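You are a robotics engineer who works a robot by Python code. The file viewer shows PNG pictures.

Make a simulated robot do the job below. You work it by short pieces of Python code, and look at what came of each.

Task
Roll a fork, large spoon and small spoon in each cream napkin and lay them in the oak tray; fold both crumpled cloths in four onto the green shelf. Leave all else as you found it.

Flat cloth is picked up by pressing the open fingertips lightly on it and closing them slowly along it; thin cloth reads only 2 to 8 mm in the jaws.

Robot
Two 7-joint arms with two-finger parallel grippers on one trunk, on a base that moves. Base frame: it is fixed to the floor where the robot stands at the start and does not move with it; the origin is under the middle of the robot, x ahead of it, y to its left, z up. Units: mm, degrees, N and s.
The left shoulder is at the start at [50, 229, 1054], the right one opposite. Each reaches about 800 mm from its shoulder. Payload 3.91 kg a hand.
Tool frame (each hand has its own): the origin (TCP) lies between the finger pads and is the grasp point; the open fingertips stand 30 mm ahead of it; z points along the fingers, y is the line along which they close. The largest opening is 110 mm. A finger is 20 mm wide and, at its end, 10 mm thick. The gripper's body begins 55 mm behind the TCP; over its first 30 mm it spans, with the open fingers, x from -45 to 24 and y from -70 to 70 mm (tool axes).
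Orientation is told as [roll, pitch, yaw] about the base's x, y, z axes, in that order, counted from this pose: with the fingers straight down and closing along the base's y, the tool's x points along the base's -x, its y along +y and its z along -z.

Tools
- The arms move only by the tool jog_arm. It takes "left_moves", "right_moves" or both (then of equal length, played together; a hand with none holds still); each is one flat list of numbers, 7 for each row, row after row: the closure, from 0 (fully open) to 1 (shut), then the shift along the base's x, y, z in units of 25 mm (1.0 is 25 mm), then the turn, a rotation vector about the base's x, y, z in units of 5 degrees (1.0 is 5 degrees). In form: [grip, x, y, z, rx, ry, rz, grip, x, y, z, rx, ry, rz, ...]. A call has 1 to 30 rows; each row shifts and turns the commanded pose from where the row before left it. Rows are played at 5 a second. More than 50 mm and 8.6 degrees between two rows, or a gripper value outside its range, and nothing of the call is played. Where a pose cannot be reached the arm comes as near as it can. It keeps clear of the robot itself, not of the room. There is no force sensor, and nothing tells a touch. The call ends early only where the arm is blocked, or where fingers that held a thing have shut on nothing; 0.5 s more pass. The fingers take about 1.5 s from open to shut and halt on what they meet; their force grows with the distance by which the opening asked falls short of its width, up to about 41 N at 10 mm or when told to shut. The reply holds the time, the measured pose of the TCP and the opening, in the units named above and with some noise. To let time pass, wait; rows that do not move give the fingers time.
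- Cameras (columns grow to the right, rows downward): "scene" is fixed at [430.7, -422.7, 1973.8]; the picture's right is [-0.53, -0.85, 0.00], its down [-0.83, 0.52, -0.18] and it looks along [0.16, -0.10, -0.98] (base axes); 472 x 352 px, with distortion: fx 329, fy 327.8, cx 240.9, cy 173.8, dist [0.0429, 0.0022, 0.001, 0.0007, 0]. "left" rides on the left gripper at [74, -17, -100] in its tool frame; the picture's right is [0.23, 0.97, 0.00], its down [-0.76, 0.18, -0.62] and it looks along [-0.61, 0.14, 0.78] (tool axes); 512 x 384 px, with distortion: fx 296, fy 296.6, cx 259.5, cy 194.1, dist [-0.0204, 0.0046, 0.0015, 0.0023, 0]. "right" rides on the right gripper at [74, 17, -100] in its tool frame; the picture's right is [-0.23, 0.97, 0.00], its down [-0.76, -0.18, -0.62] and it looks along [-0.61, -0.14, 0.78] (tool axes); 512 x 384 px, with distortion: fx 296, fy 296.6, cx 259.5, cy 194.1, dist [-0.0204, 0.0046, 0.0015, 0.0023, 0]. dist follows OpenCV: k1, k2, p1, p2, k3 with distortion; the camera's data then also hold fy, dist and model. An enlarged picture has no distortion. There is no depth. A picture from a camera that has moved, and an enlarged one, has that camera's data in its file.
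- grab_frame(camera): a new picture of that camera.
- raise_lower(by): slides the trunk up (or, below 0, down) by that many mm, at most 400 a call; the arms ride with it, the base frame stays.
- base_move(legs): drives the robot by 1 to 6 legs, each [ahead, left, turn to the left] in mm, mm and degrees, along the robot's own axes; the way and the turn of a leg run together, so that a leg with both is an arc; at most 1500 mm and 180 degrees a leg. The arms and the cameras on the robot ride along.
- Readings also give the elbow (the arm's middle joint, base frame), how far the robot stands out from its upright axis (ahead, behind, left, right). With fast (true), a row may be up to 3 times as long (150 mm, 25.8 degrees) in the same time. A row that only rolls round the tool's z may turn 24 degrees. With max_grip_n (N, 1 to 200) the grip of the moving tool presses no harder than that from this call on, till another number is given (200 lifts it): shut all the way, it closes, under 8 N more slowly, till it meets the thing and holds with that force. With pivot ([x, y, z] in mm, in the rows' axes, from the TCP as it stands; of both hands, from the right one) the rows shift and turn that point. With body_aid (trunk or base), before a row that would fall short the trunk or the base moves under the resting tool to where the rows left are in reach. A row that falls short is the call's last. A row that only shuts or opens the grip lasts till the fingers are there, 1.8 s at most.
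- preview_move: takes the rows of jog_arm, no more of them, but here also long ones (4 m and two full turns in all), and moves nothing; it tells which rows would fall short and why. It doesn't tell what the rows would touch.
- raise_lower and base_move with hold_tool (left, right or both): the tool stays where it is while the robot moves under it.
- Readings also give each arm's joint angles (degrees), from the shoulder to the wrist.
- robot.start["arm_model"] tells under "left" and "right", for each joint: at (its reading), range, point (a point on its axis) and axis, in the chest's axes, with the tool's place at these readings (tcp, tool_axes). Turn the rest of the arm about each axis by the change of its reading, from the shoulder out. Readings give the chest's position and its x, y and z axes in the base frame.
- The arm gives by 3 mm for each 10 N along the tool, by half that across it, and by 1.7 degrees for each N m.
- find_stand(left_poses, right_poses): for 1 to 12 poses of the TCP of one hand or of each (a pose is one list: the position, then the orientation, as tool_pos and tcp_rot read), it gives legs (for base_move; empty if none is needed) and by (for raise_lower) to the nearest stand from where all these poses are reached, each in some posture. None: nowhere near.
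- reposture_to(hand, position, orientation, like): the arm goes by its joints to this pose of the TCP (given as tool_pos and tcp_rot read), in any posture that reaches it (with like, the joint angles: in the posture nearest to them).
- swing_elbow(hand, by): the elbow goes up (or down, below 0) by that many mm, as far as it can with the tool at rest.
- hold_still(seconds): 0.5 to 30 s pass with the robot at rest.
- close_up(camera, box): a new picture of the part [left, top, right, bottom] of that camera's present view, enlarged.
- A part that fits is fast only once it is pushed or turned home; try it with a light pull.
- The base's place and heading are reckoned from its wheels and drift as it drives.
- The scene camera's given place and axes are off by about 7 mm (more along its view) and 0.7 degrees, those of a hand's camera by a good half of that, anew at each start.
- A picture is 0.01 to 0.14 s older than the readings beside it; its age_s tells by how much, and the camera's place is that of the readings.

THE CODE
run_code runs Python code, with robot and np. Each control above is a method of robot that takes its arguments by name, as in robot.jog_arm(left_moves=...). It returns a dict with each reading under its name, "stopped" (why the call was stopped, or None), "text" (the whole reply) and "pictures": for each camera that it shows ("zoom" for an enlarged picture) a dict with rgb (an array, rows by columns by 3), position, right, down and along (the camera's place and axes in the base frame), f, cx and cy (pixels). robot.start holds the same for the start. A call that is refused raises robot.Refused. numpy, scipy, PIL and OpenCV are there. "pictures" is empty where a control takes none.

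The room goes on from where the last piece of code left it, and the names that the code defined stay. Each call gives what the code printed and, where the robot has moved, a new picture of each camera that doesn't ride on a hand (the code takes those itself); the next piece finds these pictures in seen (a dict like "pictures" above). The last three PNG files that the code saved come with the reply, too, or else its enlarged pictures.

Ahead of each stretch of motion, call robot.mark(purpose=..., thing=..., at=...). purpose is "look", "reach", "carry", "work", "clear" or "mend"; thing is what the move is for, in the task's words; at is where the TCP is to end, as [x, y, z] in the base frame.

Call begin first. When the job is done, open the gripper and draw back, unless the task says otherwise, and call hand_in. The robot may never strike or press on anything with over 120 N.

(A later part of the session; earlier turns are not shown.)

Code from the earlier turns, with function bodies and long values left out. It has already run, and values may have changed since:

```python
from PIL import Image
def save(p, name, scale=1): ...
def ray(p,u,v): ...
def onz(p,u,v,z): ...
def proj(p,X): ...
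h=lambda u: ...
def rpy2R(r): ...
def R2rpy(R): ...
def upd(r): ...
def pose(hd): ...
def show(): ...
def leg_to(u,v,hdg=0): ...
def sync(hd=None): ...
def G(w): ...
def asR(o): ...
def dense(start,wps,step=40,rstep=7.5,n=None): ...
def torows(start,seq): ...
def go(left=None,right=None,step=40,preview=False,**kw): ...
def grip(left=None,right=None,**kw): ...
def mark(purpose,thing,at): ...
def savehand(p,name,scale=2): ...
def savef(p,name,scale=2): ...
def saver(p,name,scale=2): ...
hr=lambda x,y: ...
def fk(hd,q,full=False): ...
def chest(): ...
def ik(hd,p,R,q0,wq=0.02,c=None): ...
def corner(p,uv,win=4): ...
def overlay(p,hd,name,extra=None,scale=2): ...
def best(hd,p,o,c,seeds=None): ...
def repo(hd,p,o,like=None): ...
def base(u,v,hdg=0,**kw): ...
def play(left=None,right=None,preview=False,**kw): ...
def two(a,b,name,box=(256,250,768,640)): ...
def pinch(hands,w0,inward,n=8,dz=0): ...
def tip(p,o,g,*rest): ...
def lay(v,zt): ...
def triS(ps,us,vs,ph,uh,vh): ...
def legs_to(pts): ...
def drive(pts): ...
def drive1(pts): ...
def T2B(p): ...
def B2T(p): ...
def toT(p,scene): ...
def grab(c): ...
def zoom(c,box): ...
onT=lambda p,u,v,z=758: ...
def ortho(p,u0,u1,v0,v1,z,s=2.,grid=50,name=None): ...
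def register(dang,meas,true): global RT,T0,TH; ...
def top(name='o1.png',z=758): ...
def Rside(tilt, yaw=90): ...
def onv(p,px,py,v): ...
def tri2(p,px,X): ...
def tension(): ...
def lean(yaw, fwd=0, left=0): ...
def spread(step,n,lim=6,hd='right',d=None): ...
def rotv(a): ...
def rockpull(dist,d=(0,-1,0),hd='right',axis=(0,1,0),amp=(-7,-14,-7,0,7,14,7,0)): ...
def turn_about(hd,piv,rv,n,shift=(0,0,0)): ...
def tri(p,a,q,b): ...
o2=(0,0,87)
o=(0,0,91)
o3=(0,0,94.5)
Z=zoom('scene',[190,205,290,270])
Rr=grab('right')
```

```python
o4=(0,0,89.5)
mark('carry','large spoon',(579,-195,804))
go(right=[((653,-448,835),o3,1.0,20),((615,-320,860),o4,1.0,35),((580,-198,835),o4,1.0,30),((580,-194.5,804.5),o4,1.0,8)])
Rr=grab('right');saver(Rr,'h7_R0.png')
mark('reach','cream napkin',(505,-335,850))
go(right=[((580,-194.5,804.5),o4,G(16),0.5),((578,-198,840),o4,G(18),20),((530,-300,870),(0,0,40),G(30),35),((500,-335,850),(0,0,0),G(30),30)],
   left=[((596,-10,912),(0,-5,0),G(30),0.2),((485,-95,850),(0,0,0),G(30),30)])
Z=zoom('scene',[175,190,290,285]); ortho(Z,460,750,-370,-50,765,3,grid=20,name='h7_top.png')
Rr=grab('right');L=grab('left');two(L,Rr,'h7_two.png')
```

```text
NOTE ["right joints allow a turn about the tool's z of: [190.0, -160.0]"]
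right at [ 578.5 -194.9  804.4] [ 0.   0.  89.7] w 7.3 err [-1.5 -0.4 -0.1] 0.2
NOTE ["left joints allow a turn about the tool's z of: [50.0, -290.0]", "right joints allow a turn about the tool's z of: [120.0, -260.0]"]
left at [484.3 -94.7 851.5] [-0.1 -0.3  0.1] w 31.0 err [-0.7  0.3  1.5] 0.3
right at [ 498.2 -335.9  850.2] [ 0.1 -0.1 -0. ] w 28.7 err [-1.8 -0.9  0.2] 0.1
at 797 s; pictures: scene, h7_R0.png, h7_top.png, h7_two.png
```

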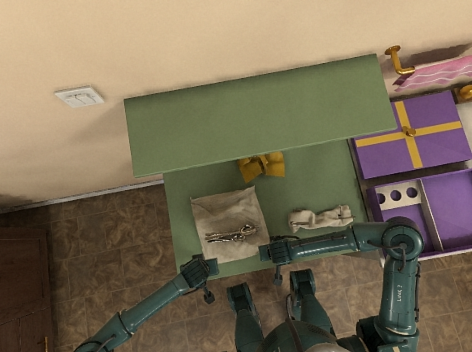

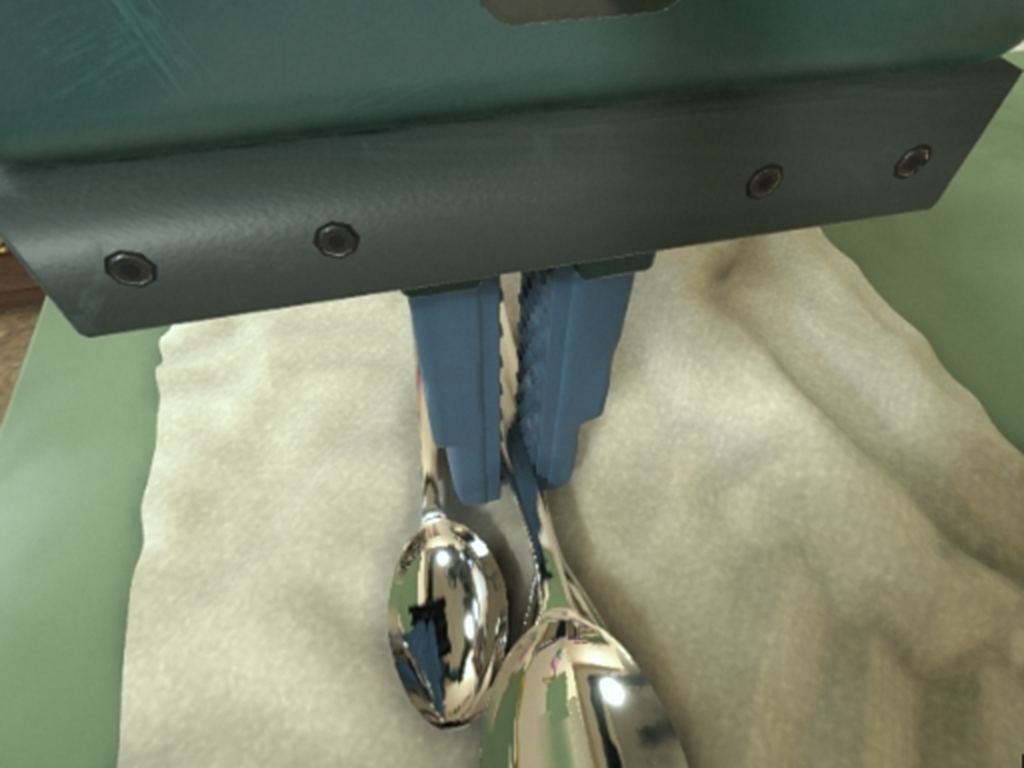

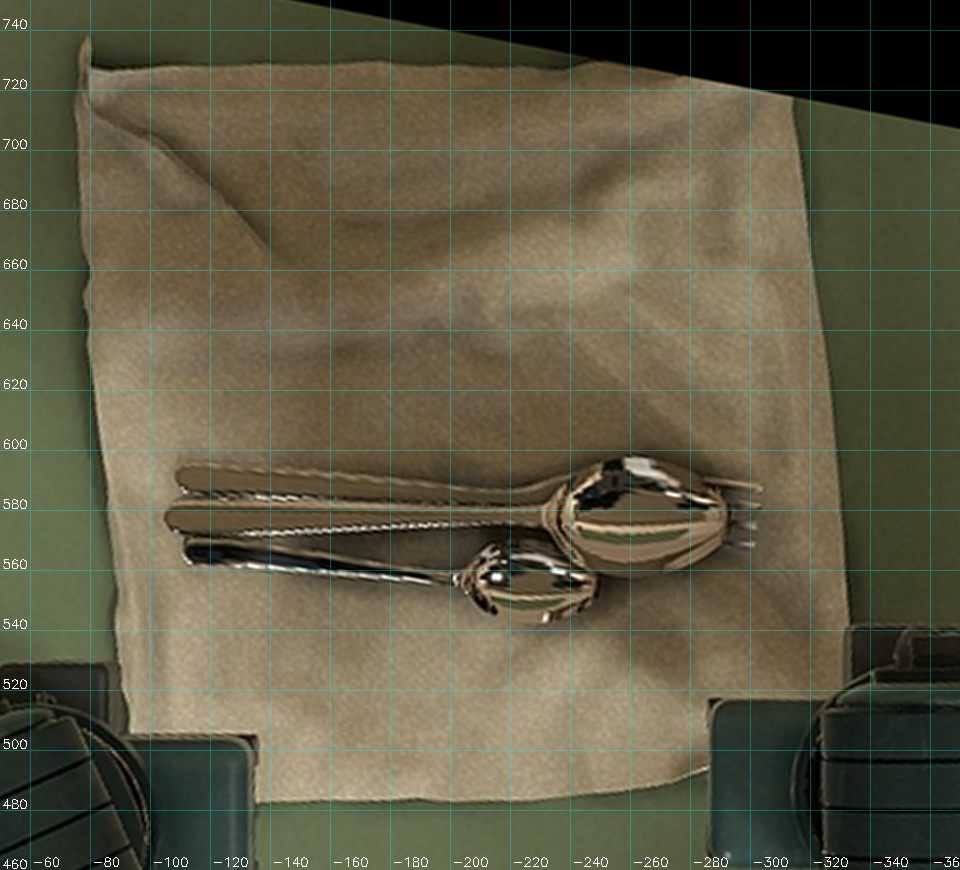

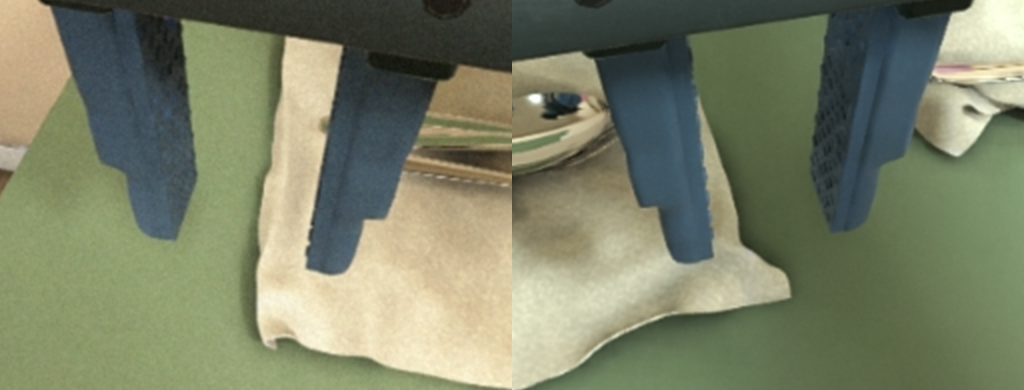

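```python
mark('reach','cream napkin',(503,-335,850))
base(160,-215,0,hold_tool='both'); show()
Rr=grab('right');L=grab('left')
a=ortho(L,450,620,-160,-40,761,4,grid=20);b=ortho(Rr,450,620,-390,-270,763,4,grid=20)
Image.fromarray(np.hstack([a,b])).save('h8.png')
```

```text
left [485.3 -97.5 851.3] [-0.2 -0.1 -0.3] w 31.0 q [108.0, 39.4, -110.9, 129.8, -85.1, 73.9, -92.7] elb [ 453.5  191.7 1121.3]
right [ 497.6 -337.6  850. ] [-0.1 -0.1 -0.4] w 28.7 q [118.8, 33.0, -122.9, 126.5, 100.9, -63.6, 84.0] elb [ 446.6 -603.4 1169.9]
base [ 156.4 -215.1] -0.3 chest z 1050.3 t 800.1 stopped None out [380.0, 300.0, 480.0, 460.0]
at 800 s; pictures: scene, h8.png
```

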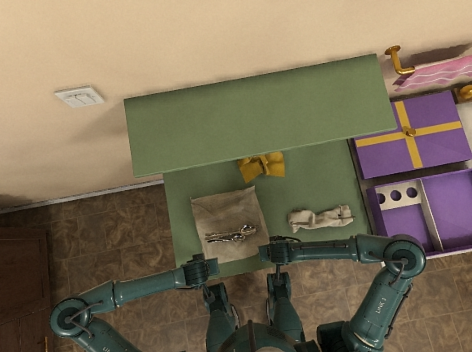

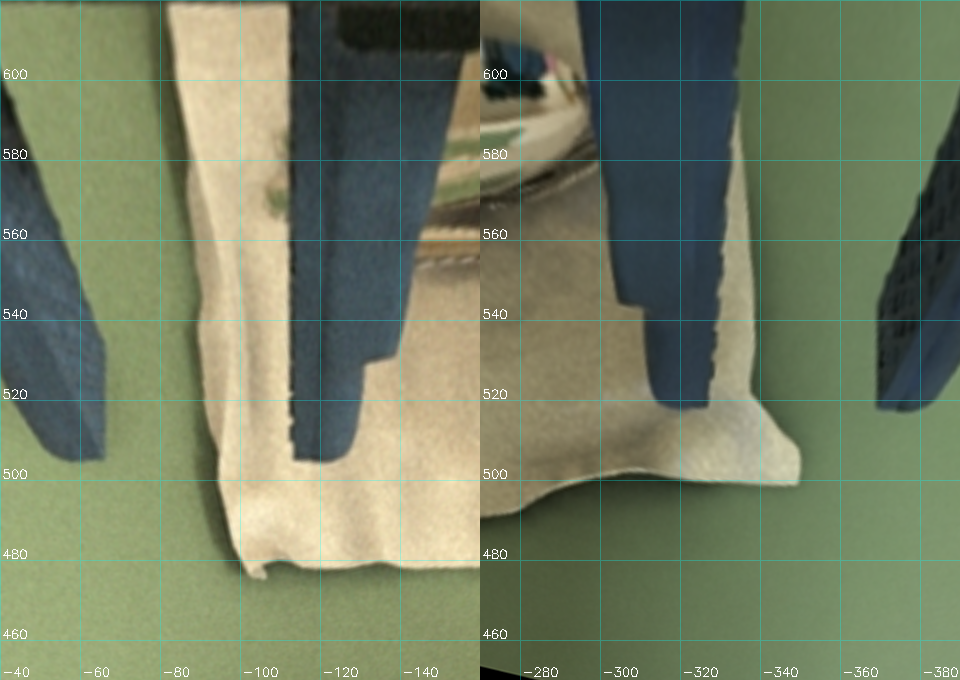

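```python
register(0,(500,-204),(500,-200))
mark('work','cream napkin',(485,-101,788))
go(left=[((485,-101,810),(0,0,0),G(30),20),((485,-101,787.3),(0,0,0),G(30),10)],right=[((507,-334,812),(0,0,0),G(30),20),((507,-334,790.5),(0,0,0),G(30),10)])
pinch(['left','right'],30,{},n=5)
Rr=grab('right');L=grab('left');two(L,Rr,'h9_two.png')
mark('work','cream napkin',(642,-88,797))
arc=[((490,-100,780),(510,-333,781),3,15),((510,-97,802),(522,-331,803),10,15),((545,-93,815),(548,-329,817),20,18),((585,-90,811),(585,-327,814),28,18),((613,-88,792),(613,-325,795),33,15),((627,-87,771),(627,-324,774),35,10)]
go(left=[tip(a,(0,p,0),1.0,s) for a,b,p,s in arc],right=[tip(b,(0,p,0),1.0,s) for a,b,p,s in arc],max_grip_n=25)
print(tension())
Z=zoom('scene',[175,180,290,285]); ortho(Z,460,750,-370,-50,770,3,grid=20,name='h9_top.png')
Rr=grab('right');L=grab('left');two(L,Rr,'h9_two2.png',box=(200,250,900,768))
```

```text
NOTE ["left joints allow a turn about the tool's z of: [80.0, -260.0]", "right joints allow a turn about the tool's z of: [90.0, -250.0]"]
left at [ 484.5 -101.   789.3] [-0.2 -0.1 -0. ] w 31.0 err [-0.5 -0.   2. ] 0.2
right at [ 506.6 -334.   791.6] [ 0.  -0.2  0.1] w 28.4 err [-0.4 -0.   1.1] 0.2
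NOTE ["left joints allow a turn about the tool's z of: [80.0, -260.0]", "right joints allow a turn about the tool's z of: [90.0, -250.0]"]
left at [ 484.9 -102.   789.4] [-0.4 -0.3 -0.2] w 2.0 err [-0.1 -1.   2.1] 0.5
right at [ 506.7 -333.2  791.7] [ 0.4 -0.1 -0.1] w 1.7 err [-0.3  0.8  1.2] 0.4
NOTE ["left joints allow a turn about the tool's z of: [30.0, -320.0]", "right joints allow a turn about the tool's z of: [140.0, -210.0]"]
left at [643.9 -88.4 796.5] [-0.5 35.3 -0. ] w 2.0 err [-0.3 -1.4  0.9] 0.6
right at [ 644.1 -322.5  800.3] [ 0.7 35.   0.3] w 1.7 err [-0.1  1.5  1.7] 0.6
2.909151656248956
at 807 s; pictures: scene, h9_two.png, h9_top.png, h9_two2.png
```

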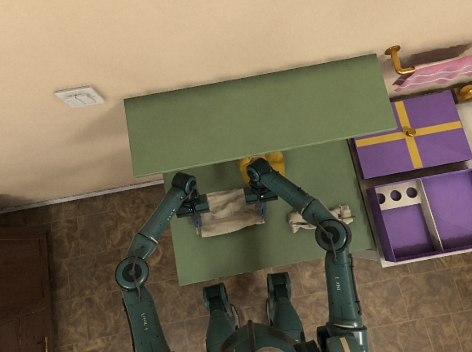

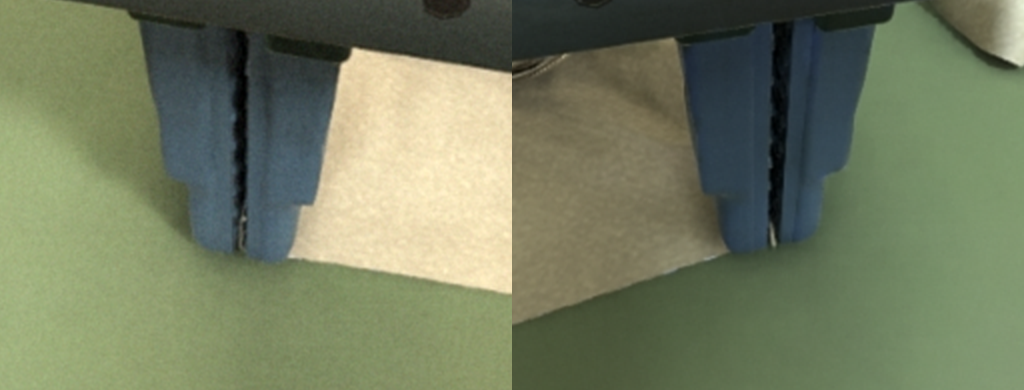

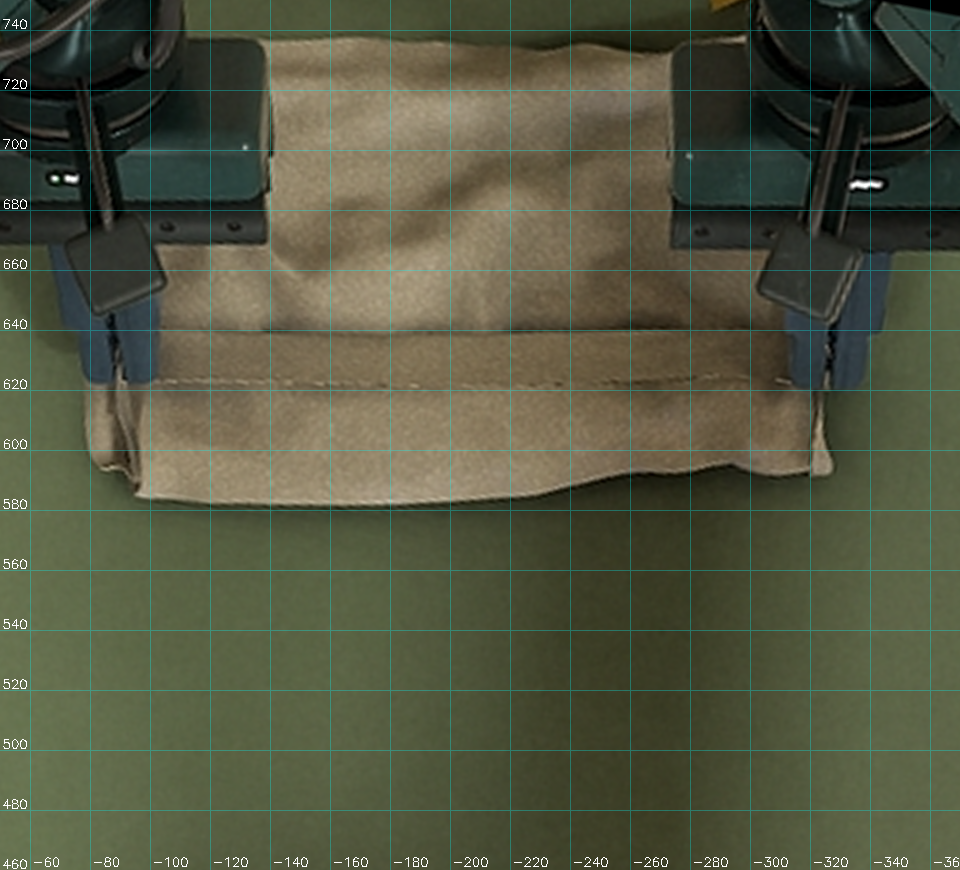

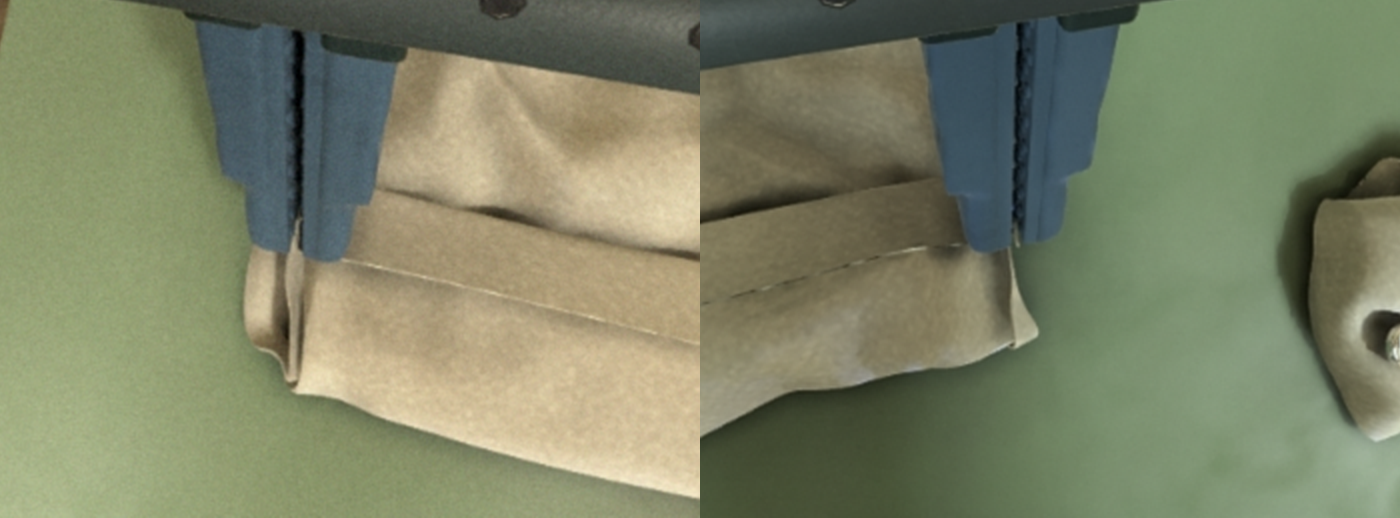

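```python
mark('clear','cream napkin',(715,-80,850))
go(left=[tip((627,-89,771),(0,35,0),G(15),0.5),tip((660,-89,772),(0,30,0),G(15),12),tip((680,-85,800),(0,15,0),G(24),20),tip((722,-80,815),(0,-15,0),G(30),25)],
   right=[tip((627,-322,774),(0,35,0),G(15),0.5),tip((660,-322,775),(0,30,0),G(15),12),tip((680,-320,803),(0,15,0),G(24),20),tip((722,-314,818),(0,-15,0),G(30),25)])
Z=zoom('scene',[175,170,290,265]); ortho(Z,550,770,-370,-50,768,3,grid=20,name='i1_top.png')
Rr=grab('right');L=grab('left')
a=ortho(L,640,790,-140,-20,762,4,grid=20);b=ortho(Rr,640,790,-370,-250,764,4,grid=20)
Image.fromarray(np.hstack([a,b])).save('i1.png')
two(L,Rr,'i1_two.png',box=(200,250,900,768))
```

```text
NOTE ["left joints allow a turn about the tool's z of: [50.0, -290.0]", "right joints allow a turn about the tool's z of: [120.0, -230.0]"]
left at [714.1 -80.2 844.7] [  0.1 -15.1  -0.1] w 30.7 err [-0.2 -0.2  0.7] 0.2
right at [ 713.7 -313.9  847.4] [  0.2 -15.   -0. ] w 28.7 err [-0.5  0.1  0.4] 0.2
at 811 s; pictures: scene, i1_top.png, i1.png, i1_two.png
```

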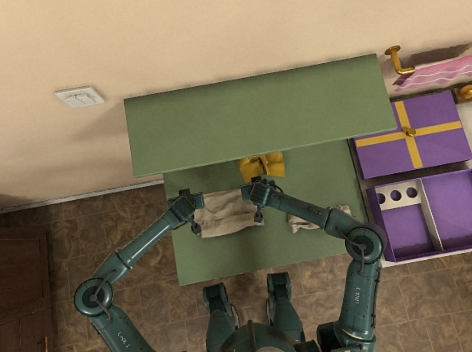

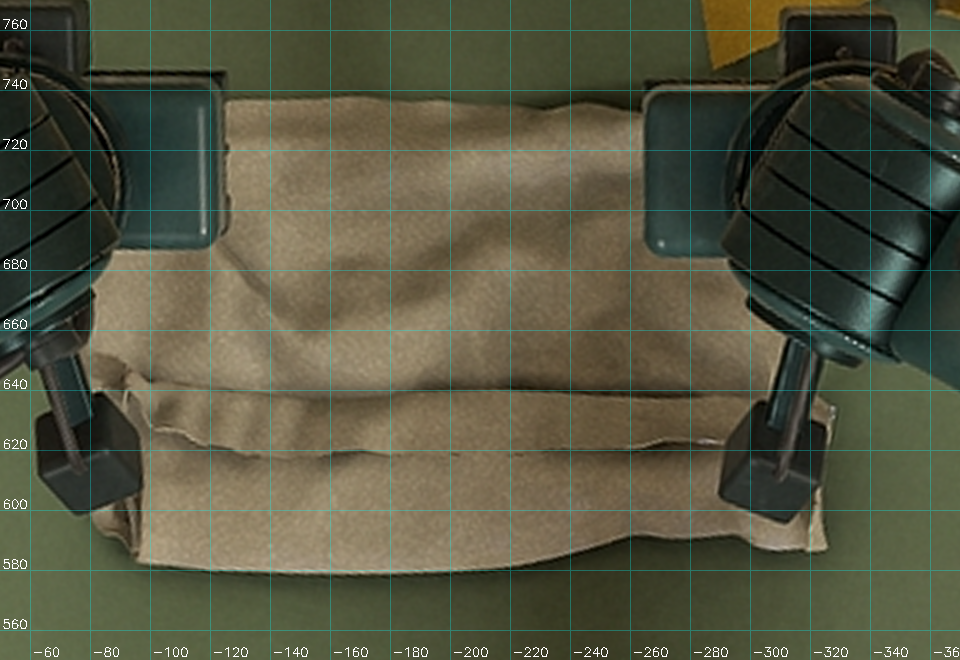

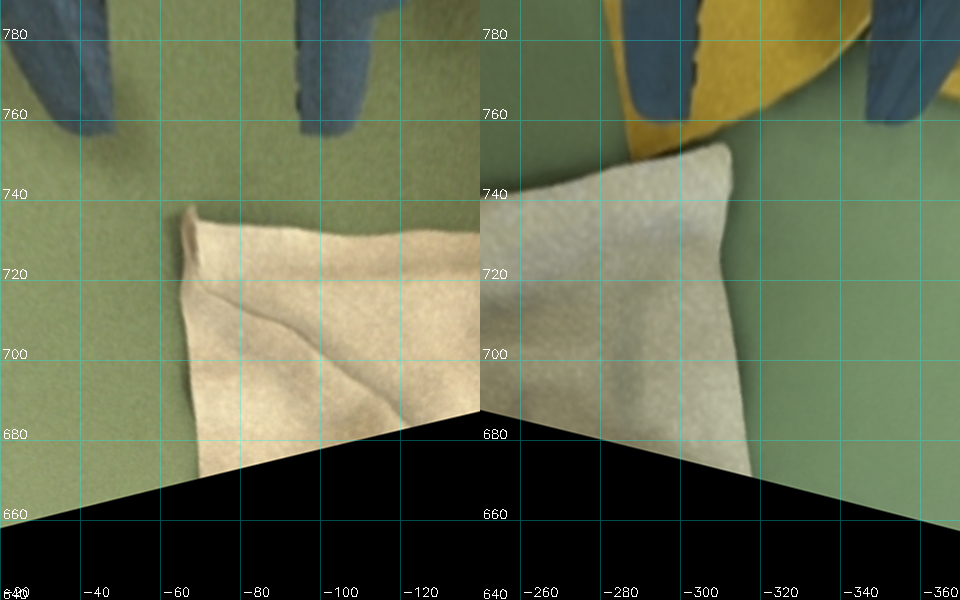

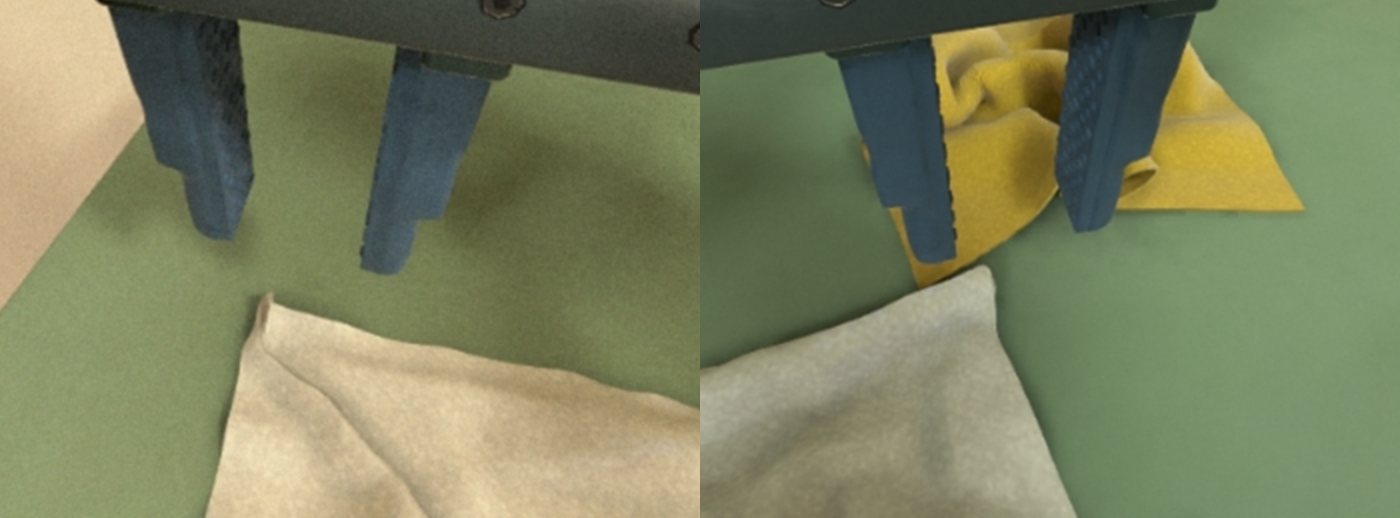

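```python
P=(0,-15,0)
mark('work','cream napkin',(718,-73,789))
go(left=[tip((725,-73,785),P,G(30),20),tip((725,-73,760),P,G(30),10)],right=[tip((730,-307,788),P,G(28),20),tip((730,-307,763),P,G(28),10)])
pinch(['left','right'],28,{},n=5)
Rr=grab('right');L=grab('left');two(L,Rr,'i2_two.png')
mark('work','cream napkin',(522,-88,795))
arc=[((716,-75,792),(720,-308,794),-15,18),((680,-79,822),(682,-313,824),-18,20),((630,-83,826),(630,-318,828),-22,20),((585,-86,806),(585,-321,808),-27,18),((556,-88,783),(556,-323,785),-30,14),((535,-88,769),(535,-323,772),-30,10)]
go(left=[tip(a,(0,p,0),1.0,s) for a,b,p,s in arc],right=[tip(b,(0,p,0),1.0,s) for a,b,p,s in arc],max_grip_n=25)
print(tension())
Z=zoom('scene',[175,190,290,285]); ortho(Z,480,700,-370,-50,772,3,grid=20,name='i2_top.png')
Rr=grab('right');L=grab('left');two(L,Rr,'i2_two2.png',box=(200,250,900,768))
```

```text
NOTE ["left joints allow a turn about the tool's z of: [50.0, -290.0]", "right joints allow a turn about the tool's z of: [110.0, -230.0]"]
left at [717.1 -73.4 790.6] [  0.1 -15.1  -0.2] w 30.4 err [-0.1 -0.4  1.6] 0.2
right at [ 722.3 -306.6  794.1] [  0.2 -15.1  -0. ] w 28.7 err [0.  0.4 2.1] 0.2
NOTE ["left joints allow a turn about the tool's z of: [50.0, -290.0]", "right joints allow a turn about the tool's z of: [110.0, -230.0]", 'stopped in row 4 (right hand): the held thing left the tool; the commanded pose is now the measured one']
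STOPPED stopped in row 4 (right hand): the held thing left the tool; the commanded pose is now the measured one []
left [716.7 -73.6 790.7] [ -0.4 -15.1   0. ] w 6.3 q [98.4, 28.5, -116.7, 86.5, -94.5, 59.7, -119.0] elb [ 490.4  145.3 1083.2]
right [ 721.9 -305.6  795.2] [  0.5 -15.4  -0.1] w 5.3 q [102.9, 17.0, -123.8, 81.1, 93.6, -55.0, 63.3] elb [ 502.3 -519.8 1106.9]
base [ 156.5 -211. ] -0.3 chest z 1050.5 t 814.7 stopped stopped in row 4 (right hand): the held thing left the tool; the commanded pose is now the measured one out [590.0, 300.0, 430.0, 380.0]
Traceback (most recent call last):
  File "code202", line 4, in <module>
    pinch(['left','right'],28,{},n=5)
    ~~~~~^^^^^^^^^^^^^^^^^^^^^^^^^^^^
  File "code53", line 10, in pinch
    return play(**seq,max_grip_n=30)
  File "code36", line 21, in play
    show(); raise RuntimeError('stopped')
            ^^^^^^^^^^^^^^^^^^^^^^^^^^^^^
RuntimeError: stopped
at 815 s; pictures: scene
```

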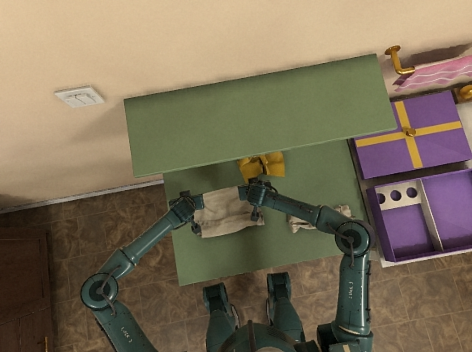

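```python
Rr=grab('right');L=grab('left');two(L,Rr,'i3_two.png')
```

```text
at 815 s; pictures: i3_two.png
```

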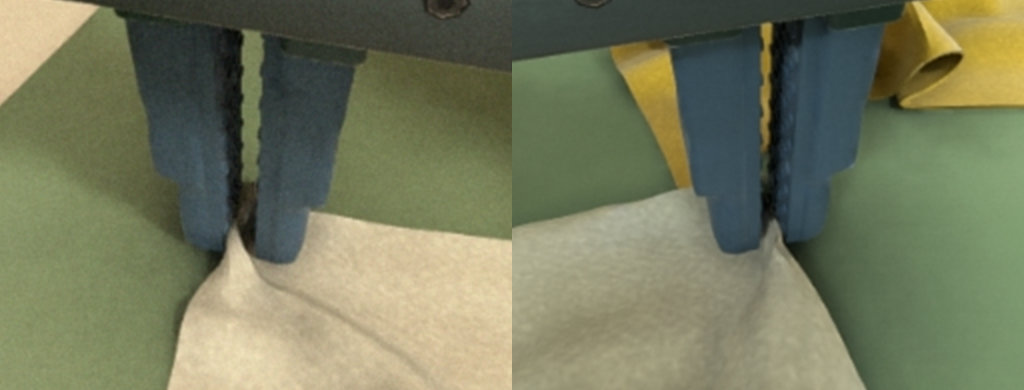

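```python
grip(left=1.0,right=1.0,max_grip_n=25)
mark('work','cream napkin',(522,-88,795))
arc=[((716,-75,792),(720,-308,794),-15,18),((680,-79,822),(682,-313,824),-18,20),((630,-83,826),(630,-318,828),-22,20),((585,-86,806),(585,-321,808),-27,18),((556,-88,783),(556,-323,785),-30,14),((535,-88,769),(535,-323,772),-30,10)]
go(left=[tip(a,(0,p,0),1.0,s) for a,b,p,s in arc],right=[tip(b,(0,p,0),1.0,s) for a,b,p,s in arc],max_grip_n=25)
print(tension())
Z=zoom('scene',[175,190,290,285]); ortho(Z,480,700,-370,-50,772,3,grid=20,name='i2_top.png')
Rr=grab('right');L=grab('left');two(L,Rr,'i2_two2.png',box=(200,250,900,768))
```

```text
NOTE ["left joints allow a turn about the tool's z of: [50.0, -290.0]", "right joints allow a turn about the tool's z of: [110.0, -230.0]"]
left at [717.5 -74.7 790.7] [ -0.8 -15.1  -0. ] w 2.0 err [ 0.8 -1.1  0. ] 0.4
right at [ 722.1 -304.6  795.9] [  0.7 -15.6  -0. ] w 1.7 err [0.2 1.  0.7] 0.3
NOTE ["left joints allow a turn about the tool's z of: [130.0, -290.0]", "right joints allow a turn about the tool's z of: [120.0, -310.0]"]
left at [520.6 -89.6 795.7] [ -0.4 -30.1   0.2] w 2.0 err [ 0.6 -1.6  0.7] 0.4
right at [ 520.1 -322.1  797.7] [  0.2 -30.1   0.3] w 1.7 err [ 0.1  0.9 -0.3] 0.4
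2.51940143434879
at 819 s; pictures: scene, i2_top.png, i2_two2.png
```

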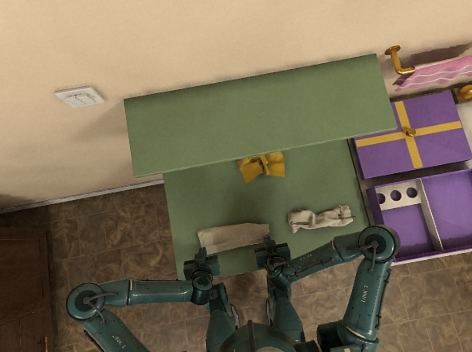

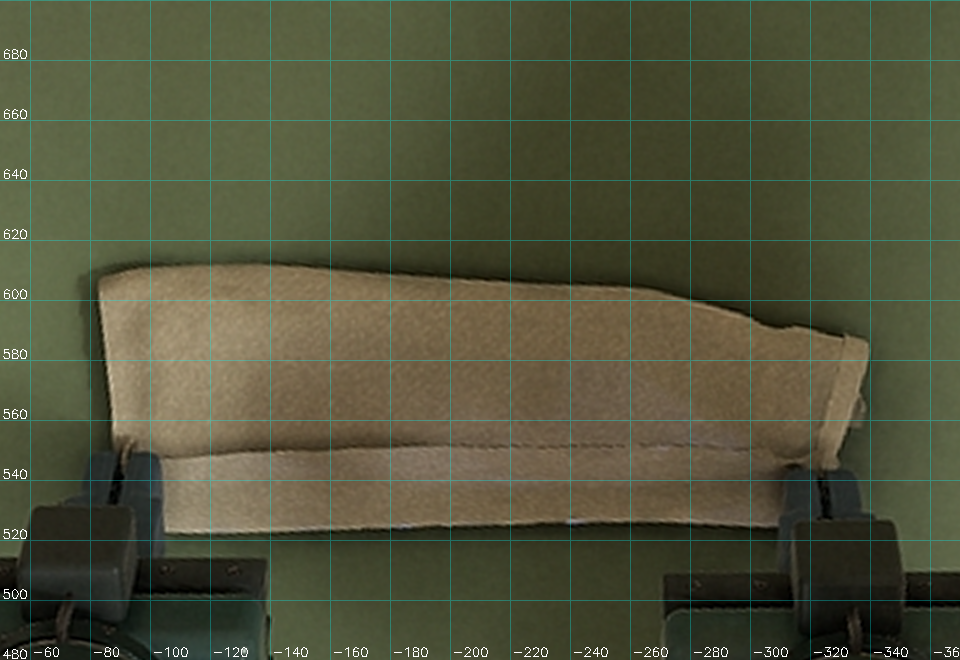

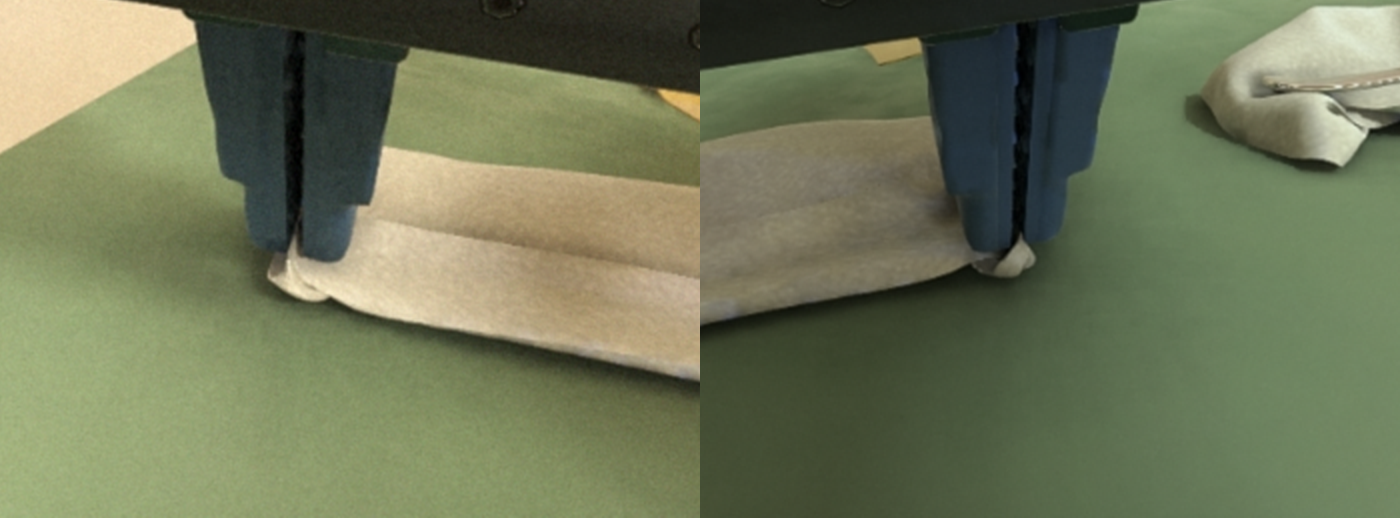

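```python
mark('clear','cream napkin',(480,-88,830))
go(left=[tip((535,-90,766),(0,-30,0),G(13),0.5),tip((520,-92,764),(0,-30,0),G(13),8),tip((490,-92,764),(0,-25,0),G(14),10),tip((490,-80,800),(0,-10,30),G(40),20),tip((560,-60,830),(0,0,90),G(70),30)],
   right=[tip((535,-321,769),(0,-30,0),G(13),0.5),tip((520,-319,767),(0,-30,0),G(13),8),tip((490,-319,767),(0,-25,0),G(14),10),tip((490,-335,803),(0,-10,30),G(40),20),tip((560,-360,833),(0,0,90),G(70),30)])
Z=zoom('scene',[175,190,290,285]); ortho(Z,480,660,-370,-50,772,3,grid=20,name='i4_top.png')
Rr=grab('right');L=grab('left');saver(L,'i4_L.png');saver(Rr,'i4_R.png')
```

```text
NOTE ["left joints allow a turn about the tool's z of: [150.0, -190.0]", "right joints allow a turn about the tool's z of: [200.0, -150.0]"]
left at [561.1 -60.1 860.1] [ 0.1  0.2 90.2] w 70.3 err [ 1.1 -0.1  0.1] 0.3
right at [ 560.4 -360.1  862.4] [ 0.1  0.1 90. ] w 69.6 err [ 0.4 -0.1 -0.6] 0.1
at 825 s; pictures: scene, i4_top.png, i4_L.png, i4_R.png
```

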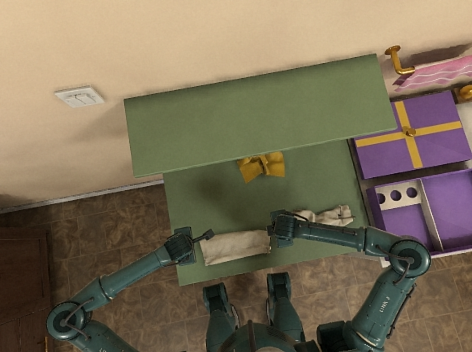

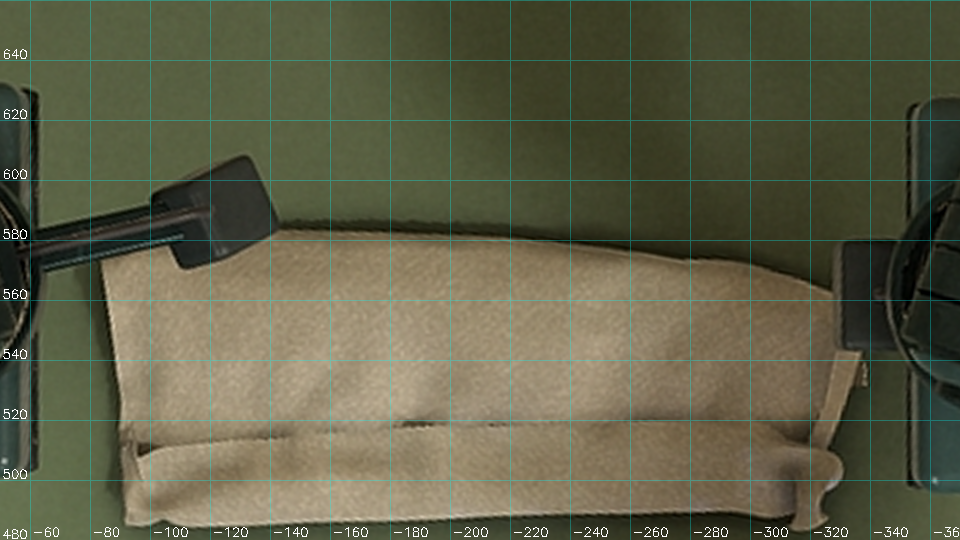

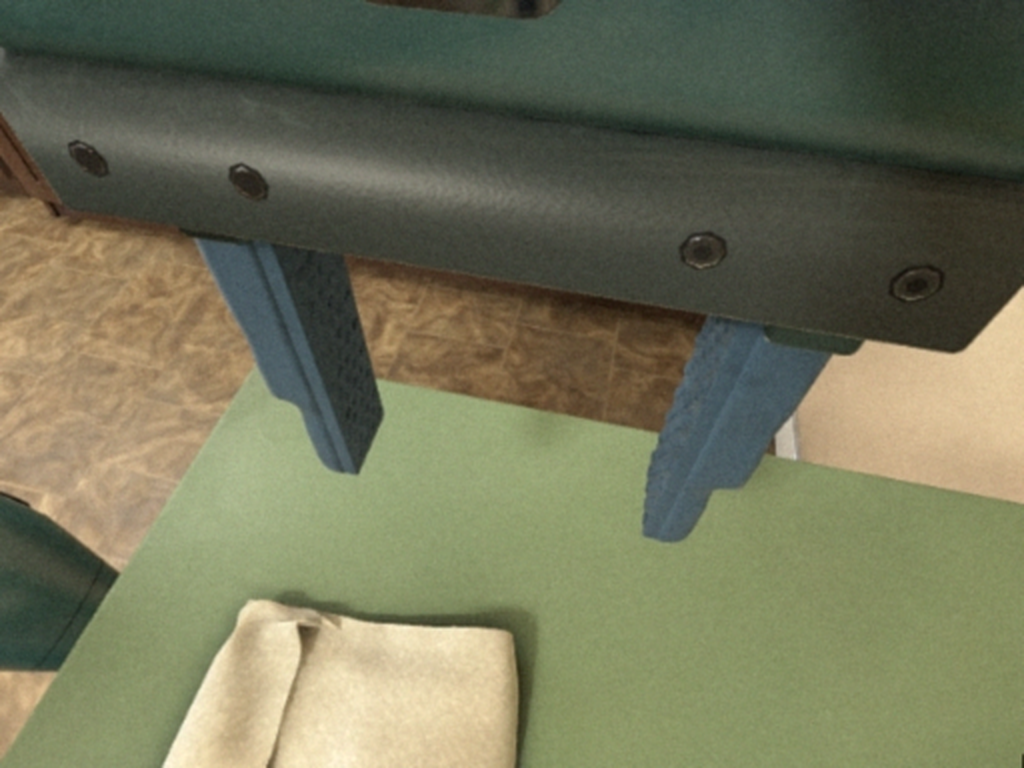

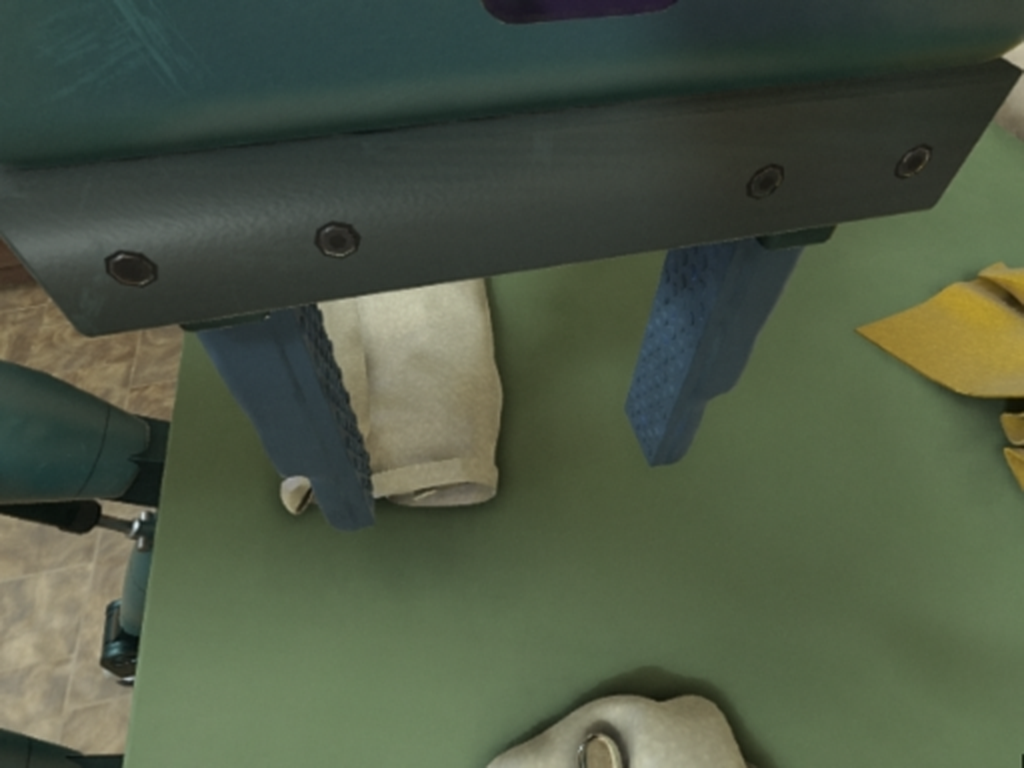

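```python
import inspect
show()
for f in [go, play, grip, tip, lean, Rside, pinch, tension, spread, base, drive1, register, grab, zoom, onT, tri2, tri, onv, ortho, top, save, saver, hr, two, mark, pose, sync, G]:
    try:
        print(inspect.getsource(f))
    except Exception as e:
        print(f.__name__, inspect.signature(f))
```

```text
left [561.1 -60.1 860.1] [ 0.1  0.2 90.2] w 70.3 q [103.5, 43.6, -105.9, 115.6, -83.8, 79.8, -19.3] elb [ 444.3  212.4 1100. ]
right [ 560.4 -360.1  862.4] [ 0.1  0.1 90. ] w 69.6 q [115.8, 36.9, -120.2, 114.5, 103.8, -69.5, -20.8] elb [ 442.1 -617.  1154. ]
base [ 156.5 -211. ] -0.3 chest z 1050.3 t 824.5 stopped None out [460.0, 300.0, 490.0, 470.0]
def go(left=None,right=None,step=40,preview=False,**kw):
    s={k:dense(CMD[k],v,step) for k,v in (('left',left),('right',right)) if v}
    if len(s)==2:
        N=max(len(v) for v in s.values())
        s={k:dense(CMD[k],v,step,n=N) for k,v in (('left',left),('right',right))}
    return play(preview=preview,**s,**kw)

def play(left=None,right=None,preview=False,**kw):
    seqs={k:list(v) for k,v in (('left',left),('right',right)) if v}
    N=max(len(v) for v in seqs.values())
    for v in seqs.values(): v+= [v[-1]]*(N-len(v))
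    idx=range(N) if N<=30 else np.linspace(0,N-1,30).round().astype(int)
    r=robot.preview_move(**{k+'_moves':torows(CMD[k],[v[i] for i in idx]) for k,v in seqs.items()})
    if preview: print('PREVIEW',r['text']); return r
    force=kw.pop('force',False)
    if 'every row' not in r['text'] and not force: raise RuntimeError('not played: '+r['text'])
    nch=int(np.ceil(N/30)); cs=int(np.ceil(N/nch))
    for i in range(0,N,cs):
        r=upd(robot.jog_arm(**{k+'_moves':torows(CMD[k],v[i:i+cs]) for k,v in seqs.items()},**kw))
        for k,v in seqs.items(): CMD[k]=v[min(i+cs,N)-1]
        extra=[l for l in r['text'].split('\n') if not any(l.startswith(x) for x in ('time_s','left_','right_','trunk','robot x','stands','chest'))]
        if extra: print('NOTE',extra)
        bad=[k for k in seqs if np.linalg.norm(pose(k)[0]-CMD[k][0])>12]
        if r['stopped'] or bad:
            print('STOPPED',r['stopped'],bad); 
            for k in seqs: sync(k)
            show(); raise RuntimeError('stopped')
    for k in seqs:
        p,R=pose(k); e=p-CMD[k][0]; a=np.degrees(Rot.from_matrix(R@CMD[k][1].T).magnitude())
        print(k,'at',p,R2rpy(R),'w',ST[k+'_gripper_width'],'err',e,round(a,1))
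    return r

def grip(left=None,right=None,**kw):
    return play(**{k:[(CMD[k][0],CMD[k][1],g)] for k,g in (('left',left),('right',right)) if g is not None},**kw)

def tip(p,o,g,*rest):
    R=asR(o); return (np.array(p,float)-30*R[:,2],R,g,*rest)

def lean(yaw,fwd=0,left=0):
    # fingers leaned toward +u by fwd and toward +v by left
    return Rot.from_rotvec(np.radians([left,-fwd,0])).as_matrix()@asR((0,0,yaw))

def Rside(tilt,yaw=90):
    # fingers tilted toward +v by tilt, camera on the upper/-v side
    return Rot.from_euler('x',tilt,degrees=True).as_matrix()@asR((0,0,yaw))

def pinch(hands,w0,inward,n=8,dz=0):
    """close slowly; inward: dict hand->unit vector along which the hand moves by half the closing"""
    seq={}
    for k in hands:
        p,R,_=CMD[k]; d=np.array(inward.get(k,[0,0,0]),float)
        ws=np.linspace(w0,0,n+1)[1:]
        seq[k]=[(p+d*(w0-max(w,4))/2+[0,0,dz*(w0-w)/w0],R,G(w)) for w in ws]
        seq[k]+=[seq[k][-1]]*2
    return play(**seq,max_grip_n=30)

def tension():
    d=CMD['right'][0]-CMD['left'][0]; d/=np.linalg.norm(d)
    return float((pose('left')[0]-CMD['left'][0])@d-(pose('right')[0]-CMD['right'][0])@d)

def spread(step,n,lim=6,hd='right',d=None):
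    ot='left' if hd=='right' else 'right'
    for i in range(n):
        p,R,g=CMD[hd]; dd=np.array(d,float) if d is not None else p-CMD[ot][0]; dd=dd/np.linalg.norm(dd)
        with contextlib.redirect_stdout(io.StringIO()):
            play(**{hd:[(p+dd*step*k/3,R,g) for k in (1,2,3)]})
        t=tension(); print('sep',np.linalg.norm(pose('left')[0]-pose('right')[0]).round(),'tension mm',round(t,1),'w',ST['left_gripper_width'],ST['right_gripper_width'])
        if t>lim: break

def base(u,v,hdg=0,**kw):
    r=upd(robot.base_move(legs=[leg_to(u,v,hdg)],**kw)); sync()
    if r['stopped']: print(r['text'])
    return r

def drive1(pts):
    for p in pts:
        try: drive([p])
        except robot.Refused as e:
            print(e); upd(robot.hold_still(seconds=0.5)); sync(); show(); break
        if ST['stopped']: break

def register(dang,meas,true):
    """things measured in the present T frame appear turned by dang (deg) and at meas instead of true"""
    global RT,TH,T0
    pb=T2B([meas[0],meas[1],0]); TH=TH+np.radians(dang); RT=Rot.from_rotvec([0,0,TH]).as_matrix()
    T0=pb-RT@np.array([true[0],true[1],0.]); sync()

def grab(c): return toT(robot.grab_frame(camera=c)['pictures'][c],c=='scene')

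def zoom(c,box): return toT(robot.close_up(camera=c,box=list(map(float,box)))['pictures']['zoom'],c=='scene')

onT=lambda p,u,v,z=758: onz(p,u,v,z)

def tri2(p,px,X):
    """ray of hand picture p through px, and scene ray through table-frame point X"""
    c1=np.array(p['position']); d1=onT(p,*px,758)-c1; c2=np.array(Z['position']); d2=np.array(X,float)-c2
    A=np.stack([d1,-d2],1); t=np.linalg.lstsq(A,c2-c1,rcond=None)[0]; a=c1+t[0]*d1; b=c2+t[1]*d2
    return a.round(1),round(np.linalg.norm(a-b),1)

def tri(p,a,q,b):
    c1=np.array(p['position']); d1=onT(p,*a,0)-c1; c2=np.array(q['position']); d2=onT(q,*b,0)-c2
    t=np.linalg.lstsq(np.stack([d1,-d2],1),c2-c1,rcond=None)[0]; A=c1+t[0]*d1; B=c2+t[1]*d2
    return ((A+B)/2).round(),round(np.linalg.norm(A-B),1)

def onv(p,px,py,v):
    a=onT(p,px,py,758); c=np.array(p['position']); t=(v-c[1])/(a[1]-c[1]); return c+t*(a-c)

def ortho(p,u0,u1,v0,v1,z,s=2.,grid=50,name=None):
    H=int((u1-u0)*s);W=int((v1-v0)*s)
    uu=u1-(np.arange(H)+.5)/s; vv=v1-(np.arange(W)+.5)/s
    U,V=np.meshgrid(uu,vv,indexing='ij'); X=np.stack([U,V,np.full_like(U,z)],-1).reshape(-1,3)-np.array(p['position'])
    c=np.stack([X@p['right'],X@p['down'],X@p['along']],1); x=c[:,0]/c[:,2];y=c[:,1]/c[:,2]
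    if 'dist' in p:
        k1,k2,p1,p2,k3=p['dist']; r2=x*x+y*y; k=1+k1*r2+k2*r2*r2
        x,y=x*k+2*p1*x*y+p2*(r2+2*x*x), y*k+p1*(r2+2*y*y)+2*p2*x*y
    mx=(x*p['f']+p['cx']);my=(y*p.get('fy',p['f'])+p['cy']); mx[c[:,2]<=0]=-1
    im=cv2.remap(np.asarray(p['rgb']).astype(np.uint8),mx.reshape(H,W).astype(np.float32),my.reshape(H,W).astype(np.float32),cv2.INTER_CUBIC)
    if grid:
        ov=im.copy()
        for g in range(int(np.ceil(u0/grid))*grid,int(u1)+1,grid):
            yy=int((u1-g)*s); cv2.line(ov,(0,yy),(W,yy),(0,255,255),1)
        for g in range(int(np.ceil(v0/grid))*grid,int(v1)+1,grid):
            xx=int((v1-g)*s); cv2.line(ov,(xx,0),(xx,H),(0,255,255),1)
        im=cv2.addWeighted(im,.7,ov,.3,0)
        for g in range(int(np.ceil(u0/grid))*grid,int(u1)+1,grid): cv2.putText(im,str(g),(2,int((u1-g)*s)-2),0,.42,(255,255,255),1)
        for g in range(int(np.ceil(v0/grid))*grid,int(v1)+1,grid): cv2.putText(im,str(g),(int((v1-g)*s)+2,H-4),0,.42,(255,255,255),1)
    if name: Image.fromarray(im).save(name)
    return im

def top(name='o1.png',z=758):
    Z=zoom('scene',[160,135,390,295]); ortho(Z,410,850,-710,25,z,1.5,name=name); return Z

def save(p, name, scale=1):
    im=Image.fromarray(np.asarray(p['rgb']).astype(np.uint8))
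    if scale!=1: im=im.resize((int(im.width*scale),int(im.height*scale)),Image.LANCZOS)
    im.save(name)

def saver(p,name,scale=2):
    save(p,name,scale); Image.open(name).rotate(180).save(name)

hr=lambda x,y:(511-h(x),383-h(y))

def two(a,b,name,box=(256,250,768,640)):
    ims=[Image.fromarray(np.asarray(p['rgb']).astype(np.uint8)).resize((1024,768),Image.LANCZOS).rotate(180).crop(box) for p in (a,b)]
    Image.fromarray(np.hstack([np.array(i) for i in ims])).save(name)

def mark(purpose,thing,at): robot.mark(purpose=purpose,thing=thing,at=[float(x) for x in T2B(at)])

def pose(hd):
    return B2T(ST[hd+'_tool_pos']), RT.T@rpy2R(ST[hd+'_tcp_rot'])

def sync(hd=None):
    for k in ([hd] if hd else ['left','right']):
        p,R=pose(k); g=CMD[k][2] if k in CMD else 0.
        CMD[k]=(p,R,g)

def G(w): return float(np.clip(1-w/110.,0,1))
at 825 s; pictures: none, as the robot has not moved
```

```python
S=grab('scene'); save(S,'c3_s.png',2)
Z=zoom('scene',[140,115,400,310]); ortho(Z,400,960,-730,40,760,1.4,name='c3_o.png')
L=grab('left'); R=grab('right')
Image.fromarray(np.hstack([np.asarray(Image.fromarray(np.asarray(p['rgb']).astype(np.uint8)).rotate(180)) for p in (L,R)])).resize((1536,576),Image.LANCZOS).save('c3_h.png')
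```

```text
at 825 s; pictures: c3_s.png, c3_o.png, c3_h.png
```

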